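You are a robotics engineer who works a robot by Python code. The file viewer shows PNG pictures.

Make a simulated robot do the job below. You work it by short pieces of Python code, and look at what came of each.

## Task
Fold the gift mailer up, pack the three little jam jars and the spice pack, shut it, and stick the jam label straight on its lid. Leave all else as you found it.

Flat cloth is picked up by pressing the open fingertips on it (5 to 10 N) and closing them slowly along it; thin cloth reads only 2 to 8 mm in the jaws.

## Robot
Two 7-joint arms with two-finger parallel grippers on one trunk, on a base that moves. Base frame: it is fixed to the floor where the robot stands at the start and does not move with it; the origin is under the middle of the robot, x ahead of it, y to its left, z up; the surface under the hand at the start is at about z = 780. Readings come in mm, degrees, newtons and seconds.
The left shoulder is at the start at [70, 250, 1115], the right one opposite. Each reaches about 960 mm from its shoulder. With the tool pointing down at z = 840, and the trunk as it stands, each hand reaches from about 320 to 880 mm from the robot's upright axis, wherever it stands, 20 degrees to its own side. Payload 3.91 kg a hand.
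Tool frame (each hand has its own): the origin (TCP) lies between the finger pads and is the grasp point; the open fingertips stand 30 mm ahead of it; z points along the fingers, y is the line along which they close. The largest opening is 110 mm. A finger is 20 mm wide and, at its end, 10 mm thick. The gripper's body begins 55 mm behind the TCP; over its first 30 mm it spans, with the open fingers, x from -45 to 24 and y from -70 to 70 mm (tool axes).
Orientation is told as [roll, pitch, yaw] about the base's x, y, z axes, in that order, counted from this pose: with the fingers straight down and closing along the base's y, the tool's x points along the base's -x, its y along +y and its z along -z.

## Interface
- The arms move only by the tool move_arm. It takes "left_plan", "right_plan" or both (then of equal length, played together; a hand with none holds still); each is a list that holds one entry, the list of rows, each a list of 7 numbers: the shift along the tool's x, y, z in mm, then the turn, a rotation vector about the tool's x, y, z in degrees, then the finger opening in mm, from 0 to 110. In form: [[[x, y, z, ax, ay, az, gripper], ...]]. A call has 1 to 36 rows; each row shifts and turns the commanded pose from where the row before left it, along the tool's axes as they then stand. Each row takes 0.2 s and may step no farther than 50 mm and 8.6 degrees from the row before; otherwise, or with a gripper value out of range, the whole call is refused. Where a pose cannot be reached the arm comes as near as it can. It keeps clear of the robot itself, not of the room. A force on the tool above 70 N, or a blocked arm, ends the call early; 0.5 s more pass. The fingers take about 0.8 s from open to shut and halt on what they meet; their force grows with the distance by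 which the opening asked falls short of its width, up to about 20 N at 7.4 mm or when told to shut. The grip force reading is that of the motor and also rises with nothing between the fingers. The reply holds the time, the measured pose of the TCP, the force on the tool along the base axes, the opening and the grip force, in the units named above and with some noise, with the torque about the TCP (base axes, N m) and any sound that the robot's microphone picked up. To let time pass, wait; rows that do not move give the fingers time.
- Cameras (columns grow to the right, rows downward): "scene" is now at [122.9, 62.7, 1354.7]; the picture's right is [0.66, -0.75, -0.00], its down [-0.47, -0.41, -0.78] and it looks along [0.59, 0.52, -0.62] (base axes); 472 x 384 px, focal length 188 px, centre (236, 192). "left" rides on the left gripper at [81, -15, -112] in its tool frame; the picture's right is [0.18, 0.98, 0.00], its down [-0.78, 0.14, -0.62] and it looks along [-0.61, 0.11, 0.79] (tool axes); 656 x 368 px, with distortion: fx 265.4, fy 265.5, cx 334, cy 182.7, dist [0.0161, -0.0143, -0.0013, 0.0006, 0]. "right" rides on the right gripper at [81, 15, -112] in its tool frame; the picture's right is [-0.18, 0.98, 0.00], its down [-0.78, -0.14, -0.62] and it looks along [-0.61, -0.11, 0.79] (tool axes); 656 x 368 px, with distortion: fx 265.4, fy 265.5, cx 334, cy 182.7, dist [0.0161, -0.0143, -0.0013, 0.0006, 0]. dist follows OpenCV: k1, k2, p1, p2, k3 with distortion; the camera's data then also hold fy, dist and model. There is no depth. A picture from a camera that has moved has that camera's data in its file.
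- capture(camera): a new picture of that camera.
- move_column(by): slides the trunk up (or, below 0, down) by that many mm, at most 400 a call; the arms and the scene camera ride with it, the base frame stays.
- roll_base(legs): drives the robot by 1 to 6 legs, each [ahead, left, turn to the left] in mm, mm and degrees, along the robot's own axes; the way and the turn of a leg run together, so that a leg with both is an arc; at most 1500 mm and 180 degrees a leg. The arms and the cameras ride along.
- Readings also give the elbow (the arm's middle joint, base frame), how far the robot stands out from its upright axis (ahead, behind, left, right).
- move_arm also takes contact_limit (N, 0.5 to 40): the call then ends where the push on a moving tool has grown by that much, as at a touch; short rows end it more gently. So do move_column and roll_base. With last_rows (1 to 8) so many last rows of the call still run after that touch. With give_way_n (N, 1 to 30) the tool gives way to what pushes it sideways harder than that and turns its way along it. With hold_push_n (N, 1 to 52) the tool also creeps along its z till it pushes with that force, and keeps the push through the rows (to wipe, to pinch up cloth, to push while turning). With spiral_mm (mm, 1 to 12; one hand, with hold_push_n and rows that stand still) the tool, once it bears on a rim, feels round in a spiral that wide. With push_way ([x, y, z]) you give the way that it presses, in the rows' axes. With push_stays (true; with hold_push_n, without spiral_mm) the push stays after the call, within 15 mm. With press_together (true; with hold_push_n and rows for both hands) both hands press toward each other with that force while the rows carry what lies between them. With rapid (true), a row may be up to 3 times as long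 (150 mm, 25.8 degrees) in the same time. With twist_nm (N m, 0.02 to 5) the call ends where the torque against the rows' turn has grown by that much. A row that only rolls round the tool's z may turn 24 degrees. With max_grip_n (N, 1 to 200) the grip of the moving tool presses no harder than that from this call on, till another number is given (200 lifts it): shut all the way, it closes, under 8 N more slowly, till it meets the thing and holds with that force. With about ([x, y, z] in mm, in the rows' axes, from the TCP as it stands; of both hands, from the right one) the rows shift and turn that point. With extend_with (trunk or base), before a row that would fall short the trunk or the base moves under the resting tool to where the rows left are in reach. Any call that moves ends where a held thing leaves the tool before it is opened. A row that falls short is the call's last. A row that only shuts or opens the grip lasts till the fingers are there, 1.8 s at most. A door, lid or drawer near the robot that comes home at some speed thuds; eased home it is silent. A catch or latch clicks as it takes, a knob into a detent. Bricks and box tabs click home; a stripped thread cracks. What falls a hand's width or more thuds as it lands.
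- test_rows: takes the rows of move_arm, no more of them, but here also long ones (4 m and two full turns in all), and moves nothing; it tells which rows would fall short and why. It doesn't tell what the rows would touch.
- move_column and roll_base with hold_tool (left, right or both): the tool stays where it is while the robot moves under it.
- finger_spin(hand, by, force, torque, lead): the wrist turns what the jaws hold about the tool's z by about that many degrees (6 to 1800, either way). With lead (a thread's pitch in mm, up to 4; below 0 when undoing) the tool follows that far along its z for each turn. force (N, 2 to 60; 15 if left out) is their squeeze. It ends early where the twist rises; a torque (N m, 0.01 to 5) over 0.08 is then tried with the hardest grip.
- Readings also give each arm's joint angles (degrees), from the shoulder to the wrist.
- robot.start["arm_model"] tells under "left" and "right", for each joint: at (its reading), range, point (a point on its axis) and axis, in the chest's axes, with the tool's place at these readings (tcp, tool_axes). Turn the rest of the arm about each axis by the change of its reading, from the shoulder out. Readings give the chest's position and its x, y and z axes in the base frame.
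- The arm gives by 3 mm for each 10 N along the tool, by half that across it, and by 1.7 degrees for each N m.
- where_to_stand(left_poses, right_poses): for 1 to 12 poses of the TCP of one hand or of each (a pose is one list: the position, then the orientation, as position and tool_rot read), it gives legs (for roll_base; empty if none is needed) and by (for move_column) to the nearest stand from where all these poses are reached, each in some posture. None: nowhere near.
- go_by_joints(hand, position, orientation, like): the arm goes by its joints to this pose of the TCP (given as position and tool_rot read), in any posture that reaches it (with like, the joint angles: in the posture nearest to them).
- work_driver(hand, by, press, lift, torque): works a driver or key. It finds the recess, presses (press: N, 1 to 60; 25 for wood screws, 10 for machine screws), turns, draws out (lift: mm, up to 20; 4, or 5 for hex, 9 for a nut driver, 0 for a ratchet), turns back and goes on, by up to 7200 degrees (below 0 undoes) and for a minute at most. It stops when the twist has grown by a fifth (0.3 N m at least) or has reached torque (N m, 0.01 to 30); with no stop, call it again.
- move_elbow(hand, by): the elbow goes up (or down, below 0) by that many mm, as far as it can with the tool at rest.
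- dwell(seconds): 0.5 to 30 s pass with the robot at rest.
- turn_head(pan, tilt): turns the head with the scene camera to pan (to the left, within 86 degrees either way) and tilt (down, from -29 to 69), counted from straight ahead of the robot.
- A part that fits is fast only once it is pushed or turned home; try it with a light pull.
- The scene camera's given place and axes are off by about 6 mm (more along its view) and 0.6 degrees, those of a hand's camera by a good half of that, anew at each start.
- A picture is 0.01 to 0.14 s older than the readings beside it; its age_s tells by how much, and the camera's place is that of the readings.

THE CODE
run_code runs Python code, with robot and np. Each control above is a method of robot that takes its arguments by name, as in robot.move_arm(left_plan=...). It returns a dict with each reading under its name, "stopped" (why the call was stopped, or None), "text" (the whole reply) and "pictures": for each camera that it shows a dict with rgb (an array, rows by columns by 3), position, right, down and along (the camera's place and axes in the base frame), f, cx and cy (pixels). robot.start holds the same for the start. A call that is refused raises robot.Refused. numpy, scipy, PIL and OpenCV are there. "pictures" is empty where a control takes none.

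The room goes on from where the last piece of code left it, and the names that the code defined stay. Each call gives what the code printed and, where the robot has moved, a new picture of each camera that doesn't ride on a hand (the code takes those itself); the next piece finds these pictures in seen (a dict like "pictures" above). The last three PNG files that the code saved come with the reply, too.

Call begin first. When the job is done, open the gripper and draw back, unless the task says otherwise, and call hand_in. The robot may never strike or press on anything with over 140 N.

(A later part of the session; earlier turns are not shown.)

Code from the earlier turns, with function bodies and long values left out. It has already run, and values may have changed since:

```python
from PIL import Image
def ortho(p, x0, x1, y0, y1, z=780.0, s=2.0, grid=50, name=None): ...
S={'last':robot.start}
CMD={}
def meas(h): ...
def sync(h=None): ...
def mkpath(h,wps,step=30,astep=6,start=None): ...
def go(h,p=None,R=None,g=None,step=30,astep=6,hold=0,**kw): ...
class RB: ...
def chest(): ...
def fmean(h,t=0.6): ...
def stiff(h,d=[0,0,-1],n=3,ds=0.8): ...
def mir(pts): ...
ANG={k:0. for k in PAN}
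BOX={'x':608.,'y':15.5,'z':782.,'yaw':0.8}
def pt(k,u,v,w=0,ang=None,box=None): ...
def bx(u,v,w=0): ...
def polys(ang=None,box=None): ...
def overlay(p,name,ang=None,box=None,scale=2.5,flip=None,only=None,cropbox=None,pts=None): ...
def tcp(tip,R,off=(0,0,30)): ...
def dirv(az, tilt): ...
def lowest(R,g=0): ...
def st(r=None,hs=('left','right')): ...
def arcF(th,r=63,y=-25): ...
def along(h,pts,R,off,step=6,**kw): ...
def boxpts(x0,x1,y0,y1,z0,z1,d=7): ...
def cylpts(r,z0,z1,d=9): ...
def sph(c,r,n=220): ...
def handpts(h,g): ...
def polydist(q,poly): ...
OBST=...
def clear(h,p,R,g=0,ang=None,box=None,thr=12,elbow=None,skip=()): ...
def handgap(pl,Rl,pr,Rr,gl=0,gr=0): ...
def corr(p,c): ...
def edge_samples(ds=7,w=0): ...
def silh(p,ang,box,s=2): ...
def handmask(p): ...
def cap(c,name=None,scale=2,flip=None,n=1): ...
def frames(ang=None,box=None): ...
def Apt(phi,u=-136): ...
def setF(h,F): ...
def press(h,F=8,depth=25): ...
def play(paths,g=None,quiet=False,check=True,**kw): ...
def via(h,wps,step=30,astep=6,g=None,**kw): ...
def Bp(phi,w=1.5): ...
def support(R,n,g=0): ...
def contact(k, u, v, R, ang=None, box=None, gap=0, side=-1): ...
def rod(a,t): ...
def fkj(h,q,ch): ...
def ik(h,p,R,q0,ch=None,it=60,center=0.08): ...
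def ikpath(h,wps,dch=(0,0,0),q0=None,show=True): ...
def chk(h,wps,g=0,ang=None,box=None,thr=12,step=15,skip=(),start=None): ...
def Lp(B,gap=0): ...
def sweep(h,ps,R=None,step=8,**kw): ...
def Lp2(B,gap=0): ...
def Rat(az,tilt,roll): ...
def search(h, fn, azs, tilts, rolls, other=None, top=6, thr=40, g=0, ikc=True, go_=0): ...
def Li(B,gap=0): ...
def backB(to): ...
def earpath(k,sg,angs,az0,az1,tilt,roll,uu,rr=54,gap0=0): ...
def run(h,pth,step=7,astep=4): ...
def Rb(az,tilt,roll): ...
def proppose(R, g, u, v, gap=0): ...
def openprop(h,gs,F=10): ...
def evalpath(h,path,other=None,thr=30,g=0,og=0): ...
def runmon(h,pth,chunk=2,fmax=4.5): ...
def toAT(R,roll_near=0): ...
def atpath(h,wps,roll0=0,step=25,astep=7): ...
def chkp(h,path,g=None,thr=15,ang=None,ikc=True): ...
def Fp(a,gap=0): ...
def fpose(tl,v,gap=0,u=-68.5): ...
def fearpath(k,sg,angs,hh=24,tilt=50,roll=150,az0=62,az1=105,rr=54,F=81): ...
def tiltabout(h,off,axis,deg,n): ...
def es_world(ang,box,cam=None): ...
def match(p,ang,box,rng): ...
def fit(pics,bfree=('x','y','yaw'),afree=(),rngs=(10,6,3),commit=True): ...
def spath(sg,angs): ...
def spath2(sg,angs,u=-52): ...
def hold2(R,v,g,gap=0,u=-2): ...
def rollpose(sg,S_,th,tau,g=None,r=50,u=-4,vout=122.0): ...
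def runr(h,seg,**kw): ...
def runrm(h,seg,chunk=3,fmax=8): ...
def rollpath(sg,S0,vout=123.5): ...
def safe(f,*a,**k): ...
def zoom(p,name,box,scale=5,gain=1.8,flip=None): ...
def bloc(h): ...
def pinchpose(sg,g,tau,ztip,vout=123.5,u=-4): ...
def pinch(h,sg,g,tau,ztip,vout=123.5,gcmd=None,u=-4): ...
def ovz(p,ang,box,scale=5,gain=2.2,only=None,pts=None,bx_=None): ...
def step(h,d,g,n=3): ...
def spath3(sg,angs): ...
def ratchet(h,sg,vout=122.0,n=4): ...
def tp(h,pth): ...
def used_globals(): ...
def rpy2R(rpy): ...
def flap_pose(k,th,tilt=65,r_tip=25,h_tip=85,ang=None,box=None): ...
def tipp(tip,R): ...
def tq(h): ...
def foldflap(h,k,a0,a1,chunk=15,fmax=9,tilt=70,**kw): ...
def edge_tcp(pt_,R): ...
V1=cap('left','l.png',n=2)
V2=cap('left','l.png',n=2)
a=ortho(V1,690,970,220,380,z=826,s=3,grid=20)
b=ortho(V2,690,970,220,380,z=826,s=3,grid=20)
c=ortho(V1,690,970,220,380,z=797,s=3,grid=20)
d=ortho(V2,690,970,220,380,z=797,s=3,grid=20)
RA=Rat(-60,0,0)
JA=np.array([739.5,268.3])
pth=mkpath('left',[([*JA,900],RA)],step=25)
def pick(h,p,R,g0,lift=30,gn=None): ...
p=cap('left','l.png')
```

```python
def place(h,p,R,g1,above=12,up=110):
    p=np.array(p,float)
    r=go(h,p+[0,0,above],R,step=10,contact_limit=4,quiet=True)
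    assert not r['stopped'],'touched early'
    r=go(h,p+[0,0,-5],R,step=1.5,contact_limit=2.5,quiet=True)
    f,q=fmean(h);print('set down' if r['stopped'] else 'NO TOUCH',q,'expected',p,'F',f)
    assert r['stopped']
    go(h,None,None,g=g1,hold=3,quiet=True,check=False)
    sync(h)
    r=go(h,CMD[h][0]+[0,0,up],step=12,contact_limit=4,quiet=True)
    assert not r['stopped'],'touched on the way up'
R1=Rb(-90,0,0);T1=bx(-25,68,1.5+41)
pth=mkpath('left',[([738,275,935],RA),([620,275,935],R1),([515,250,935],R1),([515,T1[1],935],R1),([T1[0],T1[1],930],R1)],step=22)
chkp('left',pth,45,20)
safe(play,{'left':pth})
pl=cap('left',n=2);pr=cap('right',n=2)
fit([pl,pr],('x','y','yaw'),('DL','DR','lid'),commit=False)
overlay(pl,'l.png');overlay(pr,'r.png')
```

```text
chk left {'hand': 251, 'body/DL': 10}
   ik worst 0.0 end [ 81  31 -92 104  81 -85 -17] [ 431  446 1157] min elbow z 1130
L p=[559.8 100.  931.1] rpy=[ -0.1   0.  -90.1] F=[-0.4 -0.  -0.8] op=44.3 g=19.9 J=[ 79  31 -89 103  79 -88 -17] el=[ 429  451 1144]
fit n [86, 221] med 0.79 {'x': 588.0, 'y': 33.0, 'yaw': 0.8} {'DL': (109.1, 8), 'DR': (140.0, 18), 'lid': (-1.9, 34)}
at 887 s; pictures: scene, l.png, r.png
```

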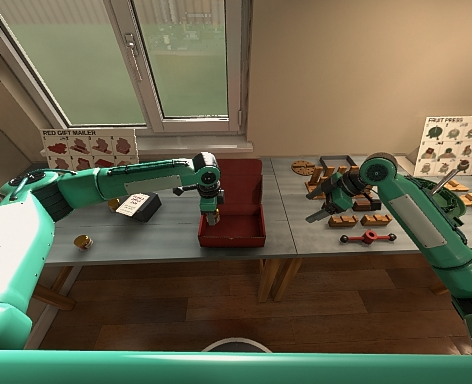

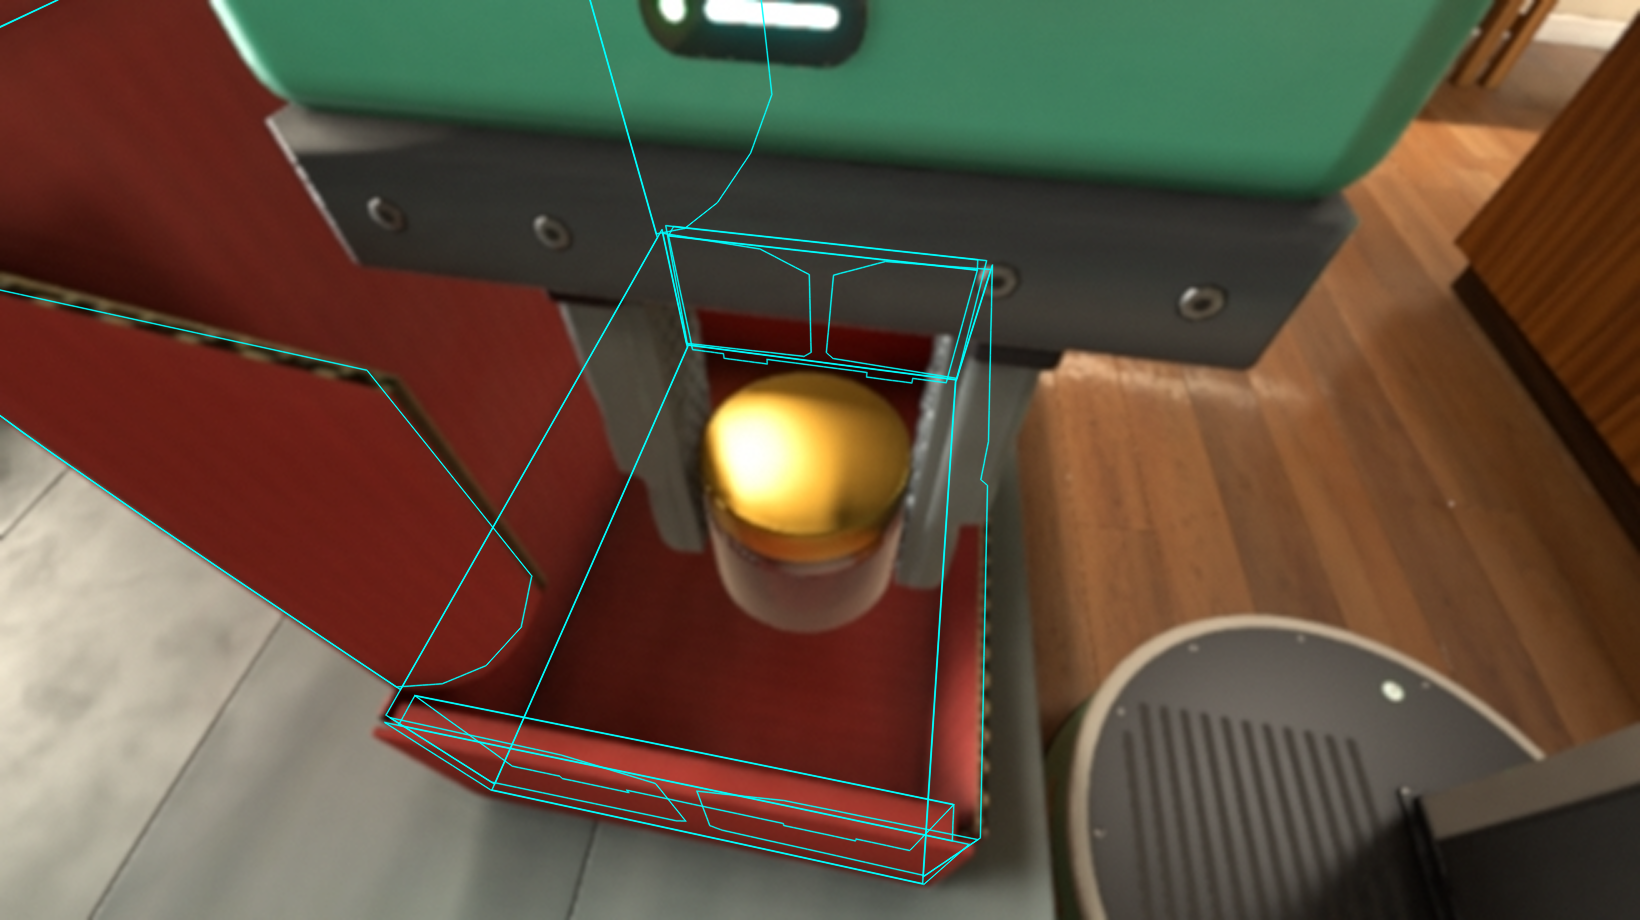

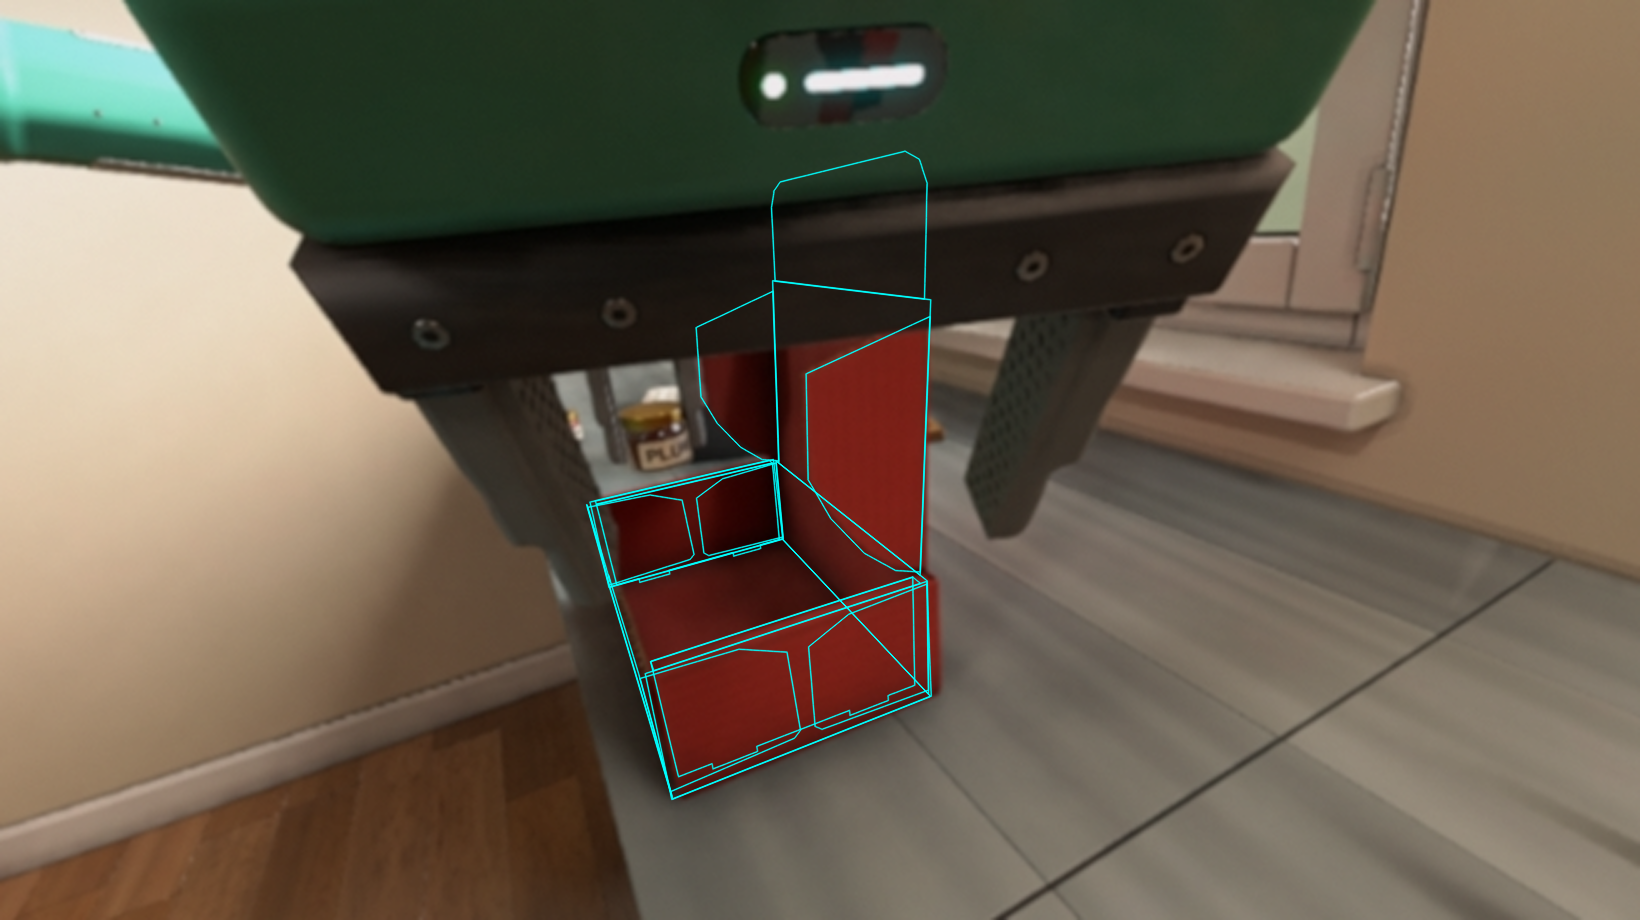

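```python
BOX.update(x=586.5,y=33.3,yaw=0.0)
R1=Rb(-90,0,0);T1=bx(-25,67,1.5+41)
safe(place,'left',T1,R1,55)
p=cap('left','l0.png')
RB=Rat(-30,0,0)
pth=mkpath('left',[([515,T1[1],940],R1),([510,280,950],R1),([520,590,930],RB)],step=30)
chkp('left',pth,55,20)
safe(play,{'left':pth},{'left':90})
VB=cap('left','l.png',n=2);im=ortho(VB,440,800,480,700,z=826,s=3,grid=20,name='o.png')
```

```text
STOPPED: stopped in row 11 (left hand): the force on the tool changed by as much as was asked; the 
set down [561.   98.6 824.5] expected [561.5 100.3 824. ] F [-0.2  0.2 -0.1]
chk left {'hand': 251}
   ik worst 0.0 end [ 76  82 -87  94  87 -79 -17] [ 158  649 1194] min elbow z 1144
L p=[525.5 590.7 928.2] rpy=[ -0.3  -0.3 -30.4] F=[ 0.2 -0.3  0.8] op=90.4 g=0.0 J=[ 74  81 -84  93  87 -79 -18] el=[ 162  650 1190]
  !! dev left [ 5.5  0.7 -1.8] 0.6
at 906 s; pictures: scene, l0.png, l.png, o.png
```

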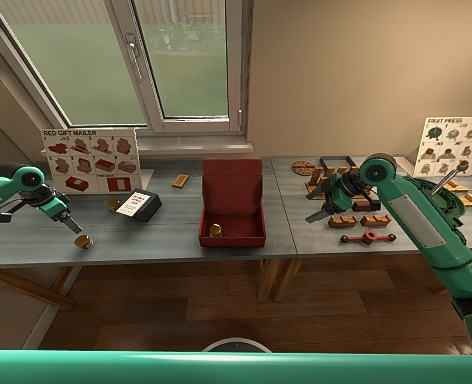

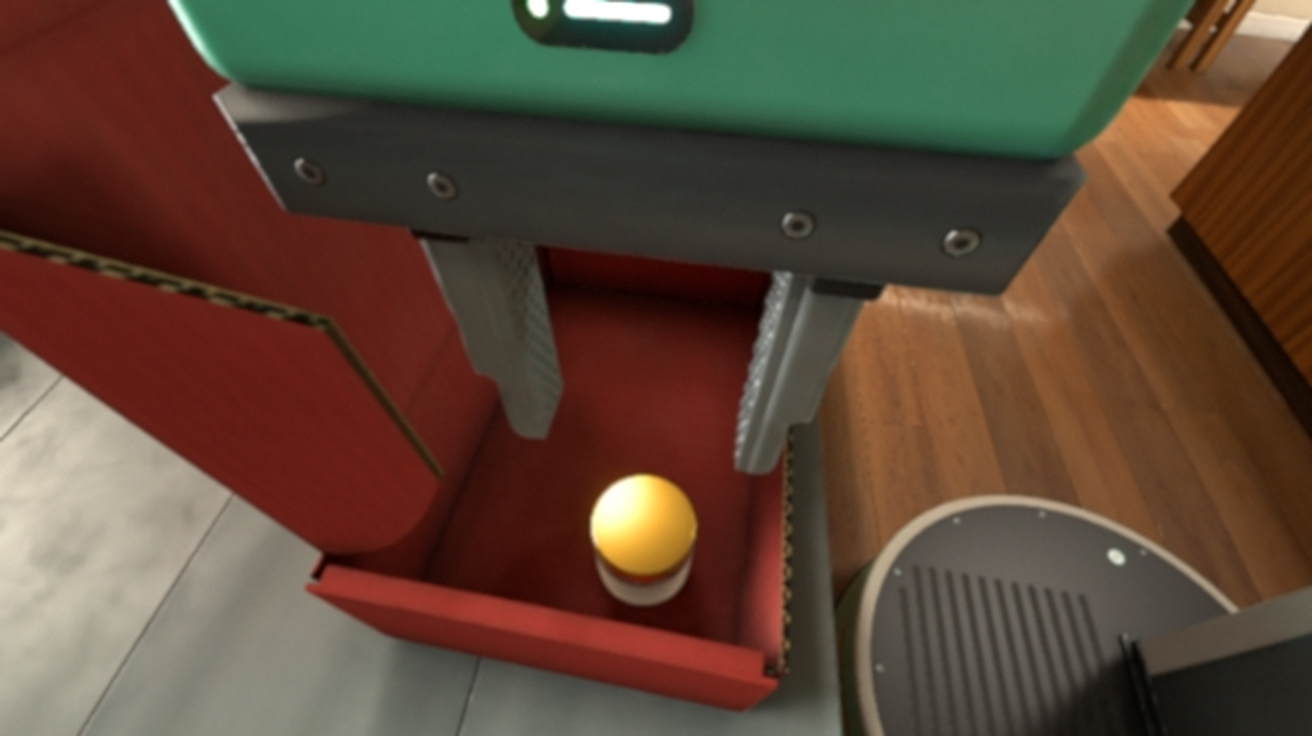

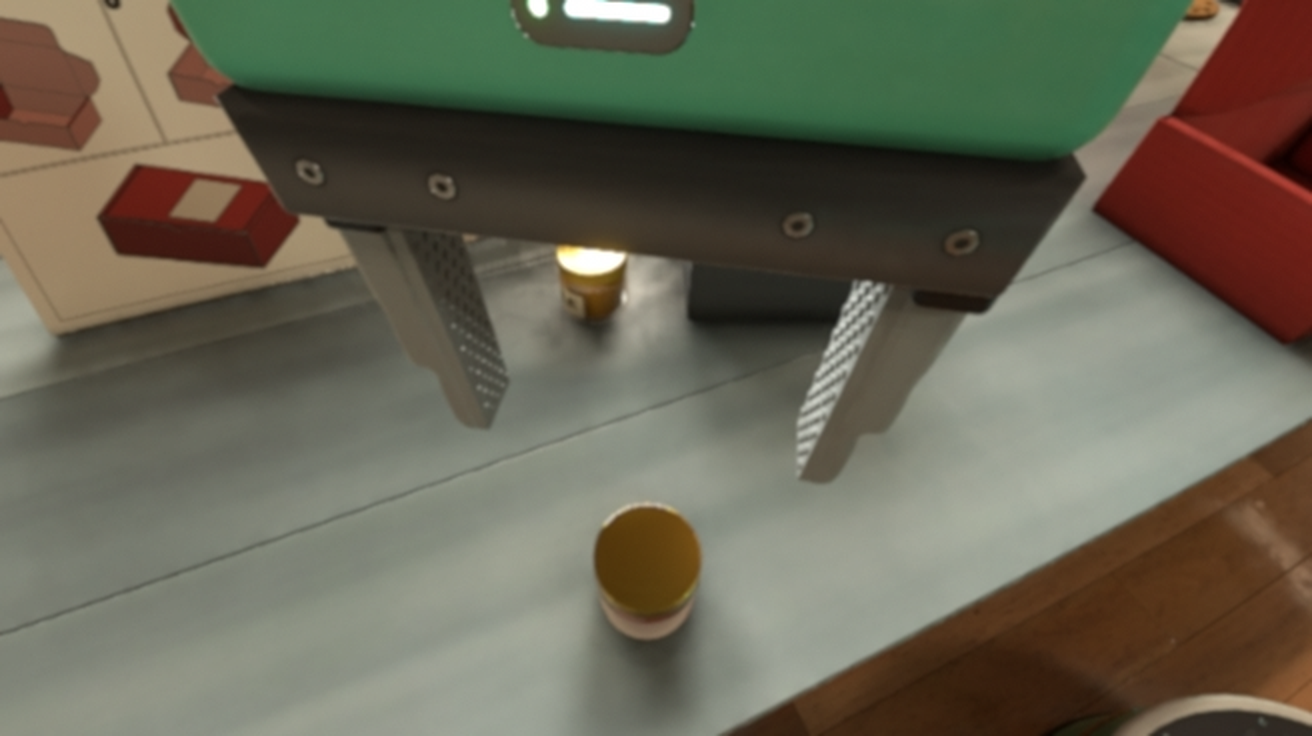

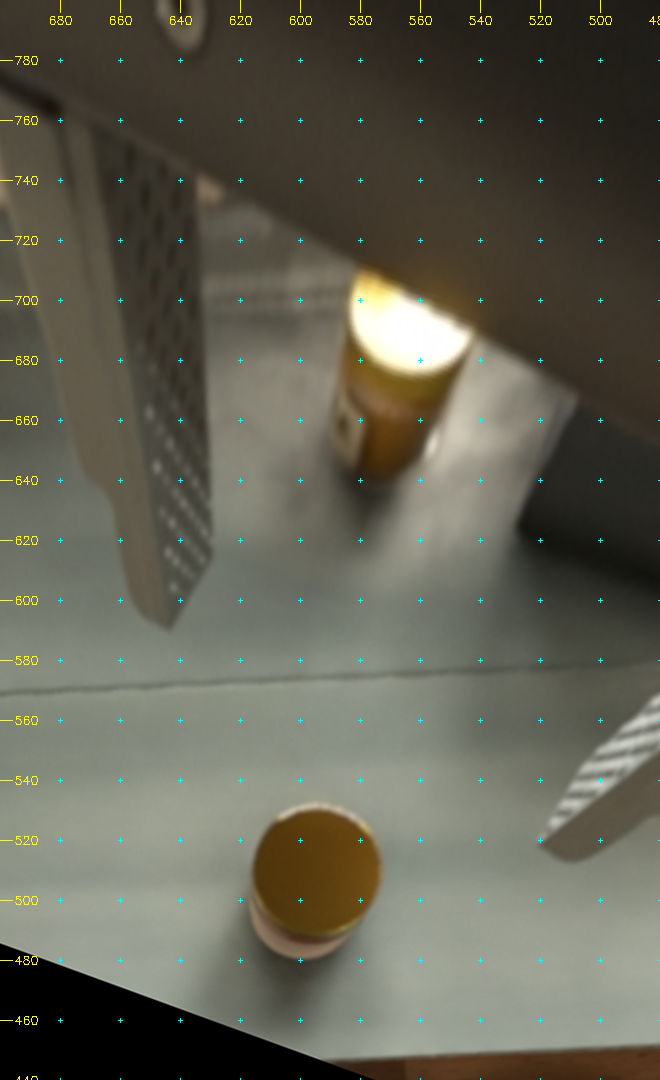

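```python
sync('left')
safe(go,'left',[510.5,594.5,880],RB,g=70,step=15);sync('left')
safe(pick,'left',[510.5,594.5,821],RB,68,40)
print(S['last']['left_opening'])
if 40<S['last']['left_opening']<50:
    T2=bx(-25,14,1.5+41)
    pth=mkpath('left',[([510,590,940],RB),([510,280,940],R1),([515,T2[1],935],R1),([T2[0],T2[1],930],R1)],step=25)
    chkp('left',pth,45,20)
    safe(play,{'left':pth});sync('left')
    safe(go,'left',[T2[0],T2[1],900],R1,step=10)
    p=cap('left','l.png')
```

```text
L p=[508.5 595.7 882.4] rpy=[ -0.1  -0.1 -29.9] F=[-0.7  0.4 -0.4] op=70.4 g=0.1 J=[ 69  81 -86  93  86 -73 -17] el=[ 155  652 1186]
gripped op 44.0 gf 20.1 F [ 0.2 -0.7  0.5] at [510.8 595.6 819.3]
lifted op 44.0 weight [-0.  -0.   1.1]
44.0
chk left {'hand': 197}
   ik worst 0.0 end [ 80  23 -90  99  80 -87 -14] [ 449  399 1144] min elbow z 1135
L p=[559.9  48.1 924. ] rpy=[  0.    0.3 -90. ] F=[ 1.1 -0.2 -0.7] op=44.0 g=20.0 J=[ 78  23 -89  99  78 -89 -14] el=[ 448  399 1130]
  !! dev left [-1.6  0.8 -6. ] 0.3
L p=[562.2  46.  900.2] rpy=[  0.1   0.4 -90. ] F=[-0.2 -0.7 -1.3] op=44.0 g=20.3 J=[ 76  23 -90  98  76 -87 -15] el=[ 444  395 1116]
at 924 s; pictures: scene, l.png
```

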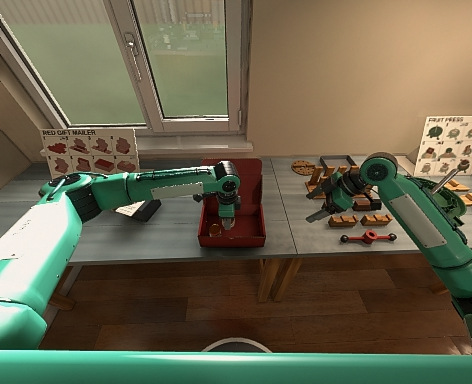

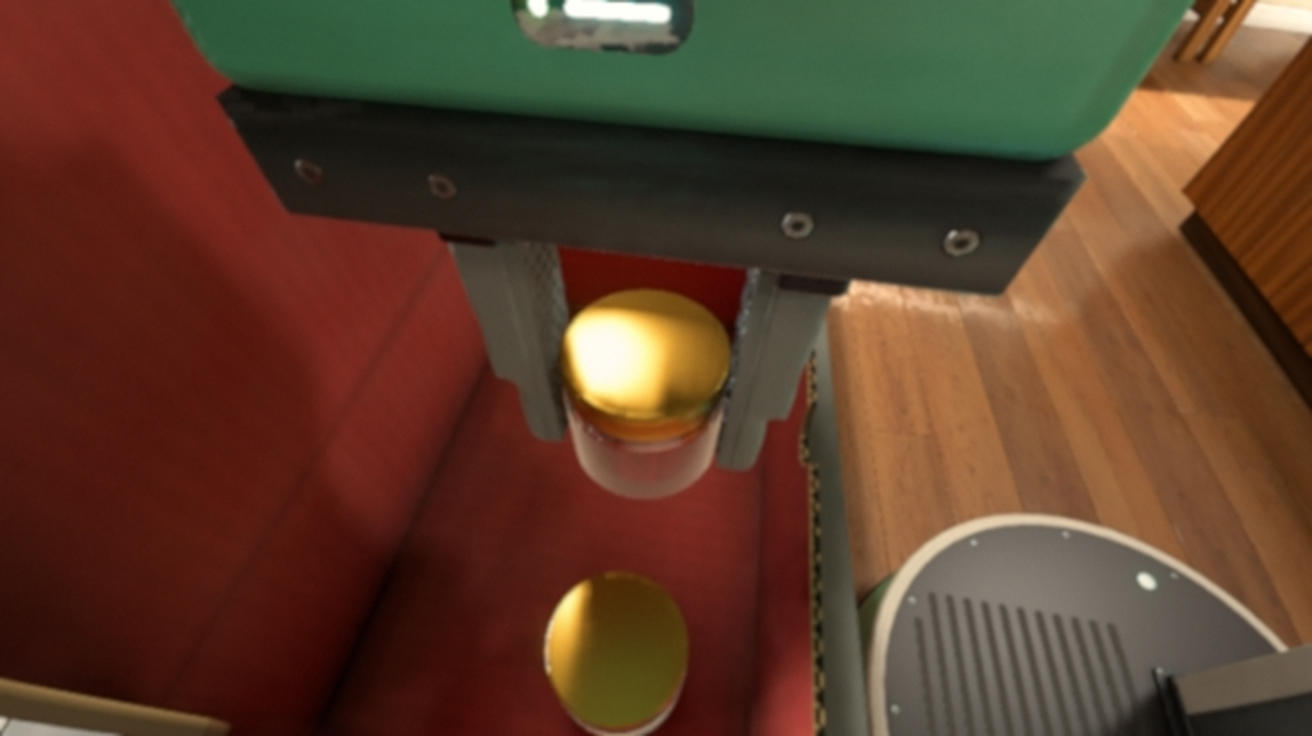

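```python
safe(place,'left',bx(-25,14,1.5+39.3),R1,55)
RC=Rat(-15,8,0)
pth=mkpath('left',[([515,T2[1],940],R1),([510,280,960],R1),([600,520,960],Rat(-30,5,0)),([675,565,945],RC)],step=30)
chkp('left',pth,90,25)
safe(play,{'left':pth},{'left':80})
VC=cap('left','l.png',n=2);a=ortho(VC,580,800,420,640,z=826,s=4,grid=20);b=ortho(VC,580,800,420,640,z=780,s=4,grid=20)
Image.fromarray(np.hstack([a,b])).save('o.png')
```

```text
STOPPED: stopped in row 11 (left hand): the force on the tool changed by as much as was asked; the 
set down [563.4  45.5 822.3] expected [561.5  47.3 822.3] F [ 0.1  0.2 -0.5]
chk left {'hand': 198}
   ik worst 0.0 end [ 79  63 -84  71  88 -76  -7] [ 278  602 1174] min elbow z 1139
L p=[676.9 564.5 942.6] rpy=[ -0.1  -8.1 -15.1] F=[ 0.5  0.  -0.8] op=80.1 g=0.1 J=[ 78  62 -82  71  87 -77  -7] el=[ 278  606 1165]
at 942 s; pictures: scene, l.png, o.png
```

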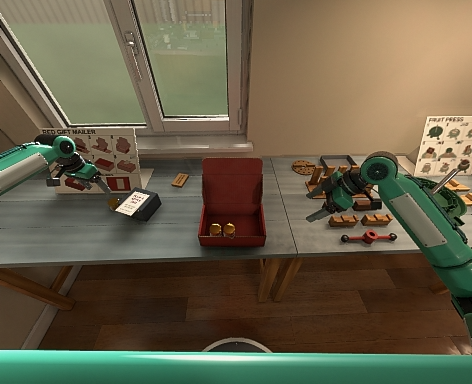

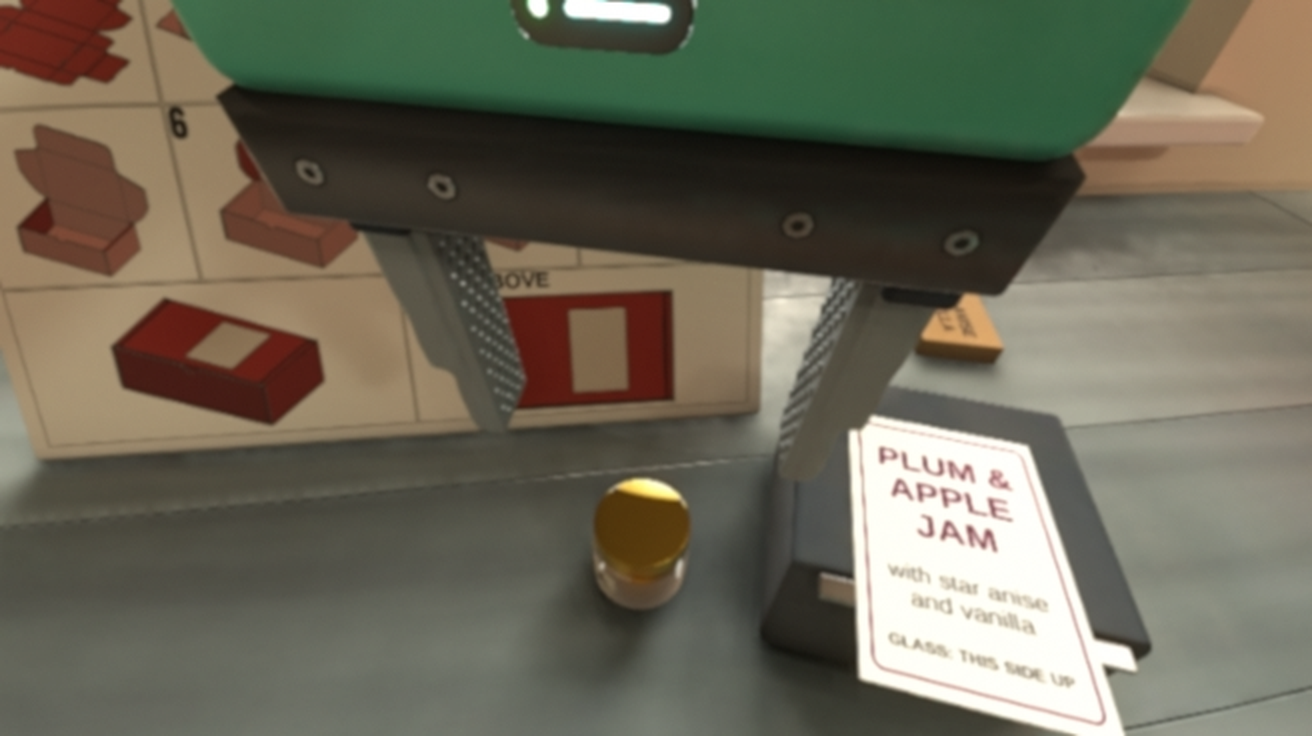

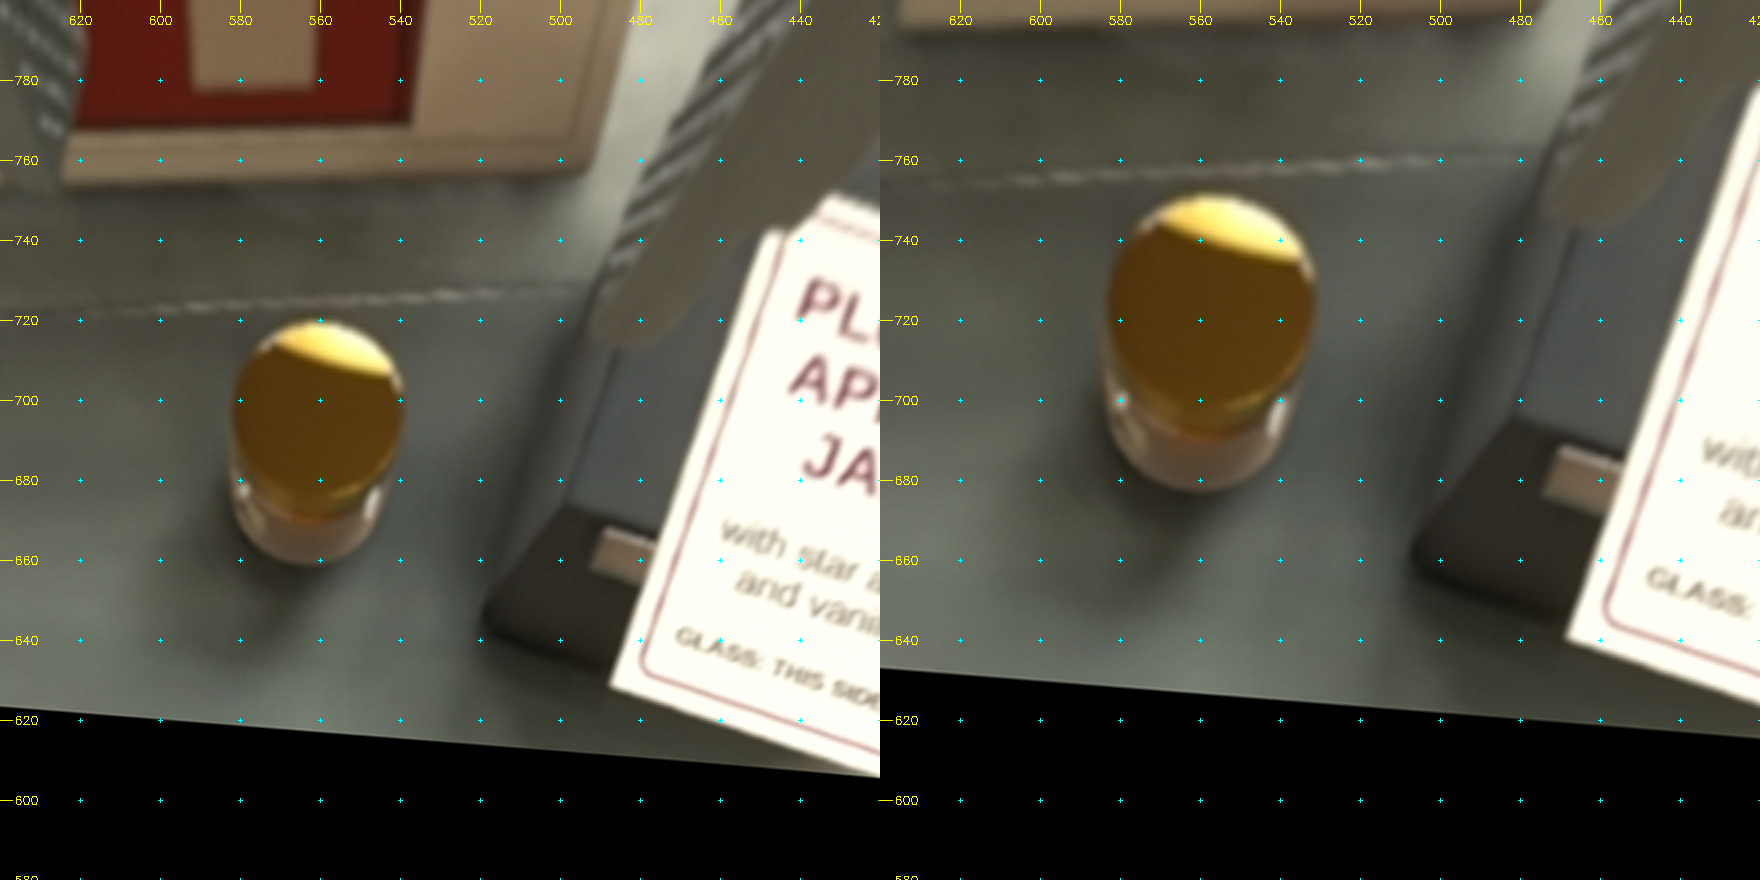

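```python
sync('left')
RC=Rat(-20,8,0)
TC=np.array([699,560.5,806.])-16*RC[:,2]
safe(go,'left',TC+[0,0,60],RC,g=64,step=15);sync('left')
safe(pick,'left',TC,RC,64,60)
offC=806-780  # height of the grip point on the tool axis above the jar's bottom
if 40<S['last']['left_opening']<50:
    R3=Rb(0,8,0);T3=bx(26,36,1.5+26)-16*R3[:,2]
    pth=mkpath('left',[([690,560,960],RC),([560,420,960],R3),([530,250,945],R3),([540,T3[1],935],R3),([T3[0],T3[1],925],R3)],step=25)
    chkp('left',pth,45,20)
    safe(play,{'left':pth[:-4]});sync('left')
    safe(go,'left',[T3[0],T3[1],915],R3,step=10)
    p=cap('left','l.png')
    print(evalpath('left',[(T3+[0,0,dz],R3,None) for dz in (0,30,60,90)],meas('right'),thr=20,g=55,og=90))
```

```text
L p=[696.9 561.7 881.2] rpy=[  0.   -7.9 -19.9] F=[0.5 0.4 0.2] op=64.1 g=0.0 J=[ 73  57 -82  63  86 -72 -15] el=[ 306  585 1140]
gripped op 44.5 gf 20.7 F [ 0.  -0.6  0.8] at [695.  560.9 822.4]
lifted op 44.5 weight [-0.1 -0.   0.5]
chk left {'f-/disp': 9, 'hand': 206, 'body/DL': 9}
   ik worst 0.0 end [ 78  25 -89  97  71 -85  72] [ 444  411 1138] min elbow z 1132
L p=[537.9  92.4 938.8] rpy=[-0.4 -8.3 -0.1] F=[ 0.1  0.4 -1.3] op=44.5 g=19.9 J=[ 76  32 -85 112  69 -90  79] el=[ 422  452 1118]
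L p=[608.2  69.3 912.5] rpy=[ 0.3 -8.1 -0.3] F=[0.5 0.4 0.2] op=44.5 g=20.5 J=[ 75  25 -86  96  68 -87  71] el=[ 441  415 1114]
{'f+/base': 11, 'f+/table': 14, 'f-/base': 11, 'f-/table': 14, 'body/DL': 9, 'hand': 220}
at 961 s; pictures: scene, l.png
```

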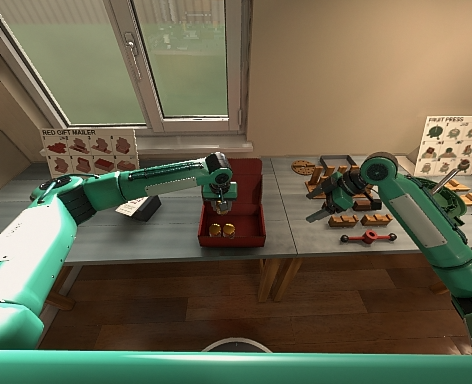

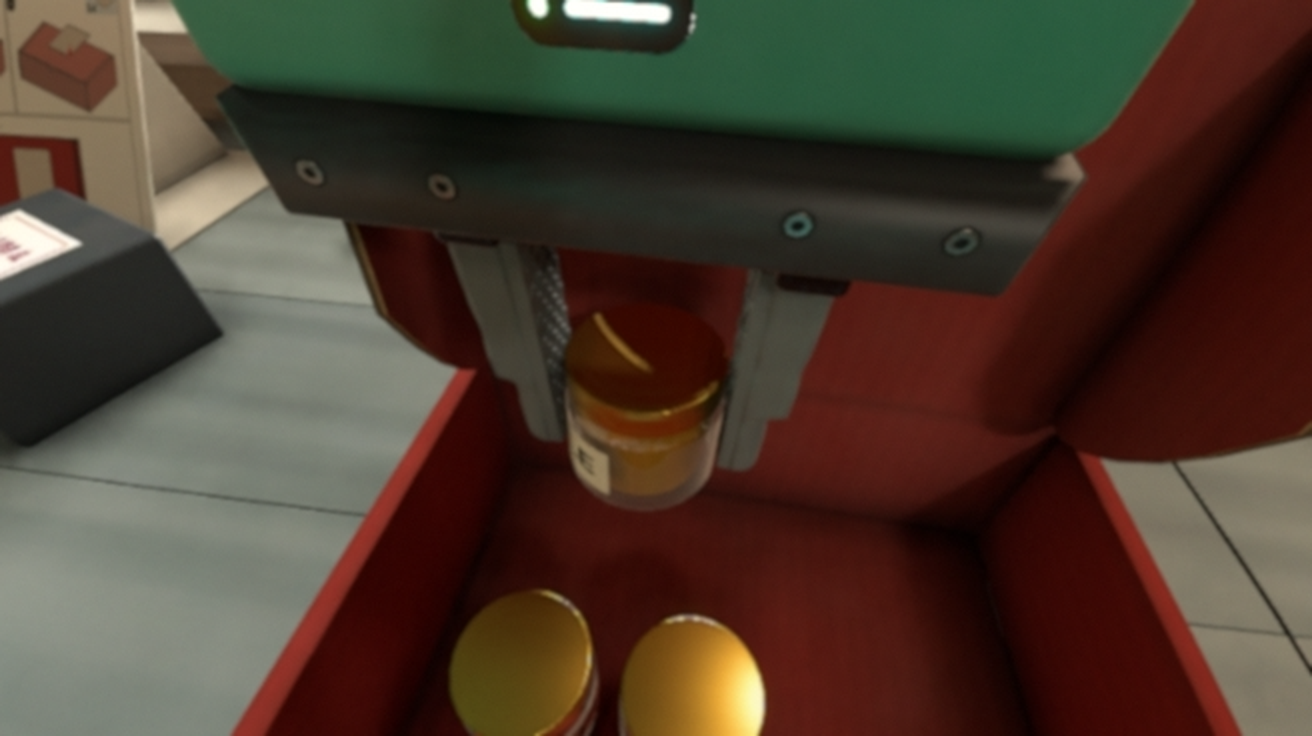

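```python
safe(place,'left',T3+[1.5,0,1],R3,55,up=100)
p=cap('left','l.png');a=ortho(p,490,680,-100,170,z=829,s=3,grid=20,name='o.png')
for tilt in (15,22,30):
    RP=Rat(-13.1,tilt,0)
    TP=np.array([882.3,309,789.])-(22)*RP[:,2]
    print(tilt,'lowest',(TP[2]+lowest(RP)).round(1),TP)
    pth=mkpath('left',[([530,T3[1],935],R3),([530,260,950],R3),([760,290,930],RP),(TP+[0,0,60],RP),(TP,RP)],step=45,astep=8)
    print(len(pth),tp('left',pth)[:200])
```

```text
STOPPED: stopped in row 10 (left hand): the force on the tool changed by as much as was asked; the 
set down [609.2  68.  826.5] expected [611.8  69.3 825.8] F [-0.3 -0.3 -0.2]
15 lowest 778.7 [876.8 310.3 810.3]
18 left hand would fall short: row 18 (row 18: the arm is stretched; short by 20.0 mm and 0.0 degrees; the last pose is in reach with the trunk moved by -50.0 mm; with extend_with the robot looks for a p
22 lowest 777.8 [874.3 310.9 809.4]
18 every row is in reach
30 lowest 777.1 [871.6 311.5 808.1]
18 every row is in reach
at 973 s; pictures: scene, l.png, o.png
```

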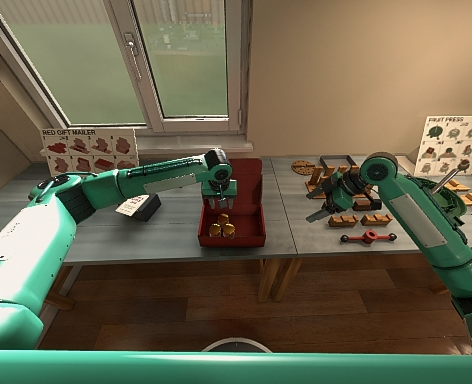

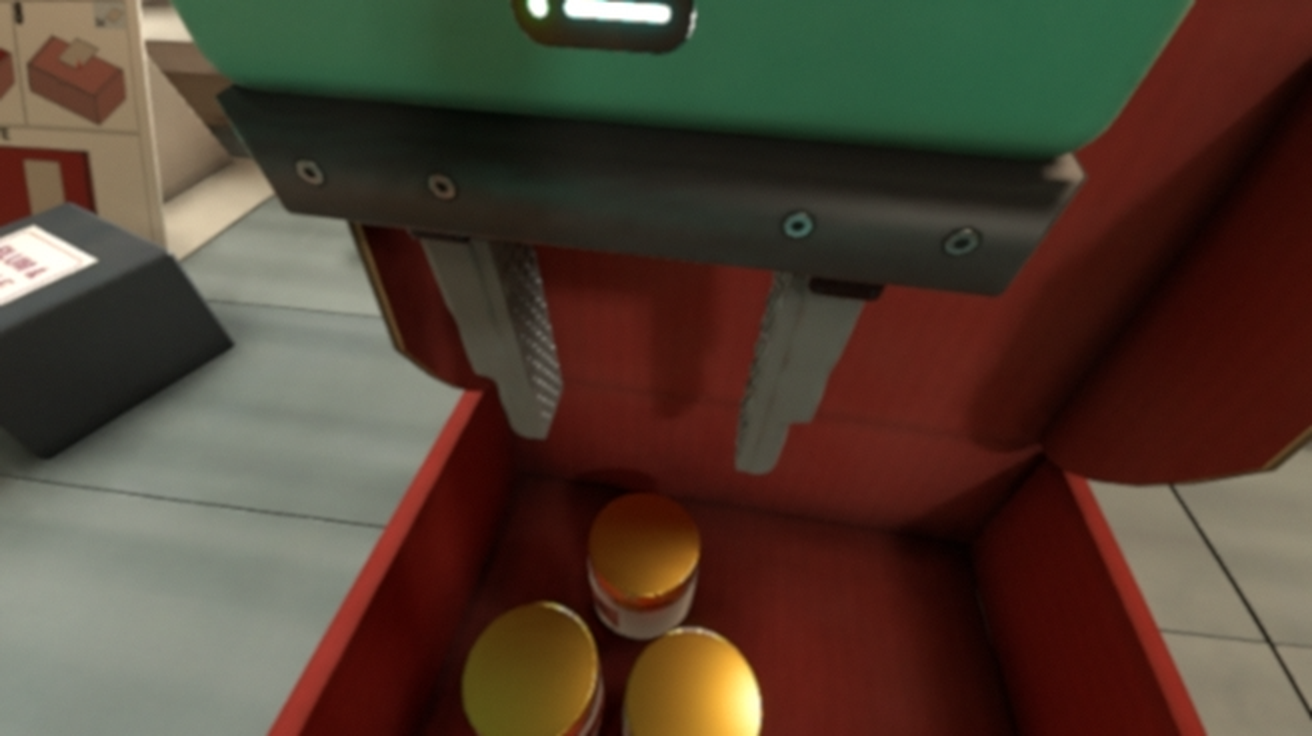

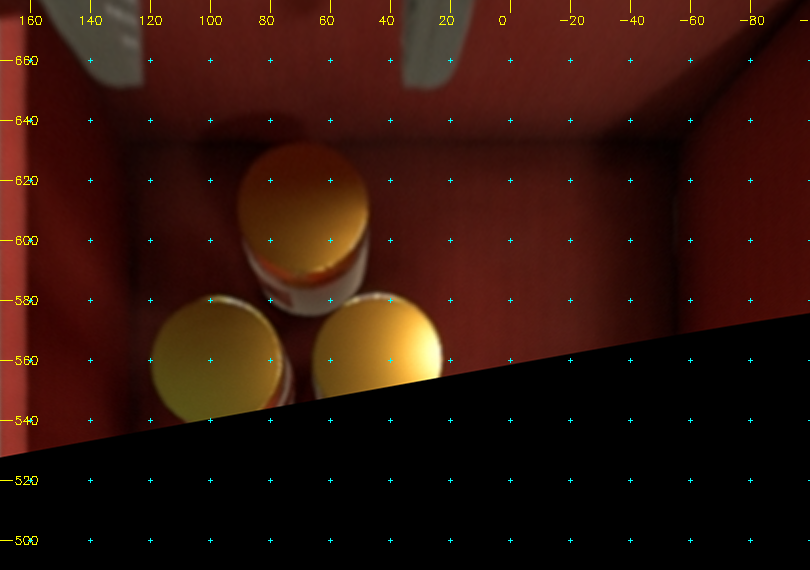

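```python
sync('left')
RP=Rat(-13.1,22,0)
def pack_tcp(c,R,zlow):
    tipc=np.array([c[0],c[1],0.]);p=tipc-25*R[:,2];p[2]=zlow-lowest(R);return p
TP=pack_tcp([882.3,309],RP,783.5)
pth=mkpath('left',[([530,T3[1],935],R3),([530,260,950],R3),([740,290,940],RP),(TP+[-25,5,60],RP)],step=28)
OBST.pop('spice',None)
chkp('left',pth+[(TP,RP)],80,25)
safe(play,{'left':pth},{'left':80})
p=cap('left','l.png',n=2);a=ortho(p,810,950,240,380,z=798,s=5,grid=20,name='o.png')
```

```text
chk left {'f+/DL': 14, 'body/DL': 11, 'hand': 207, 'f+/table': 4, 'f-/table': 4}
   ik worst 0.0 end [ 71  20 -80  32  79 -54  -2] [ 445  377 1086] min elbow z 1086
L p=[846.6 315.8 876.5] rpy=[  0.1 -22.3 -12.7] F=[-0.8  0.   0.4] op=80.5 g=0.2 J=[ 73  30 -78  51  73 -60   8] el=[ 422  440 1106]
at 978 s; pictures: scene, l.png, o.png
```

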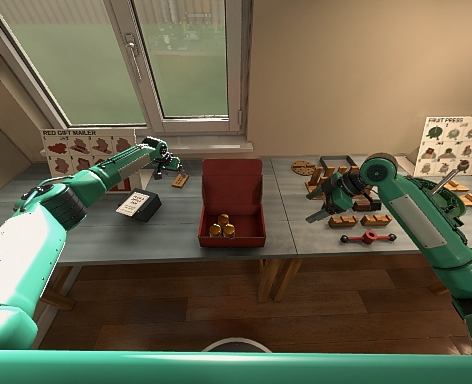

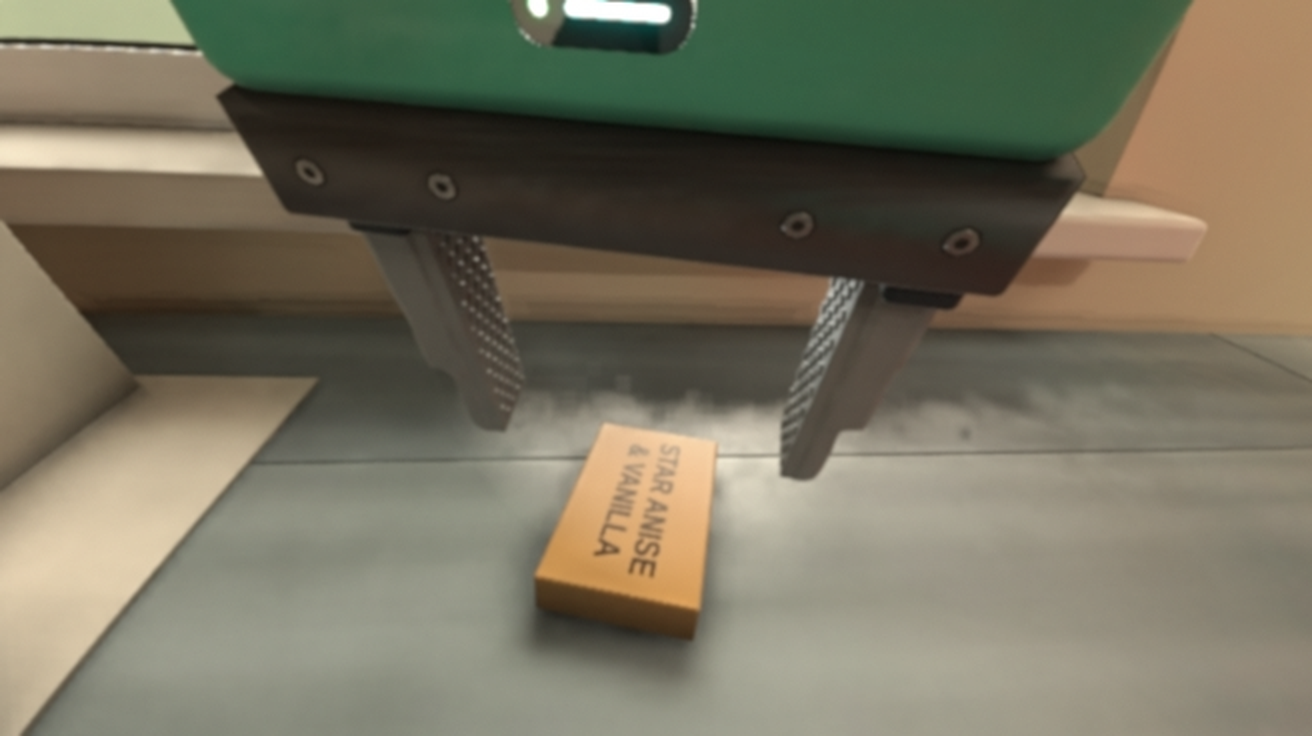

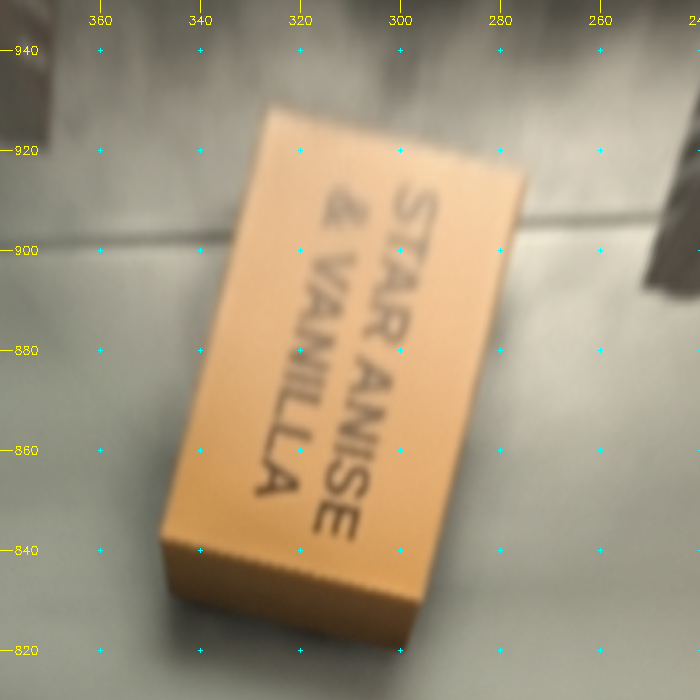

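```python
sync('left')
RP=Rat(-13.5,22,0);TP=pack_tcp([881,310.5],RP,783.5)
safe(go,'left',TP+[0,0,30],RP,g=76,step=12);sync('left')
safe(pick,'left',TP,RP,76,60)
if 45<S['last']['left_opening']<60:
    R4=Rb(0,22,0);T4=pack_tcp(bx(20,-45)[:2],R4,786.5)
    pth=mkpath('left',[([740,290,940],RP),([520,270,950],R4),([505,T4[1],940],R4),([T4[0]-20,T4[1],935],R4)],step=25)
    chkp('left',pth,55,25)
    safe(play,{'left':pth});sync('left')
    safe(go,'left',T4+[0,0,75],R4,step=10)
    p=cap('left','l.png')
    print(evalpath('left',[(T4+[0,0,dz],R4,None) for dz in (0,30,60,90)],meas('right'),thr=20,g=62,og=90))
```

```text
L p=[872.9 311.6 842.9] rpy=[ -0.1 -22.  -13.9] F=[-0.4 -0.4  1. ] op=76.3 g=0.0 J=[ 72  22 -76  35  75 -58  -1] el=[ 443  393 1091]
gripped op 0.1 gf 14.2 F [0.  0.1 0.5] at [871.5 312.5 816.2]
lifted op 0.1 weight [-0.2 -0.2  0.1]
at 988 s; pictures: scene
```

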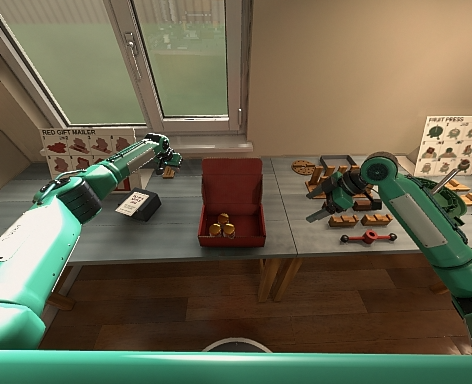

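```python
p0_=cap('left','l0.png')
safe(go,'left',CMD['left'][0]+[-40,8,25],g=90,step=12,hold=2)
p=cap('left','l.png',n=2);a=ortho(p,780,980,210,410,z=797,s=4,grid=20,name='o.png')
```

```text
L p=[830.8 321.5 902.3] rpy=[  0.3 -21.6 -13.4] F=[-0.1  0.  -0.2] op=90.2 g=0.0 J=[ 75  34 -80  58  74 -63  12] el=[ 414  468 1122]
at 989 s; pictures: scene, l0.png, l.png, o.png
```

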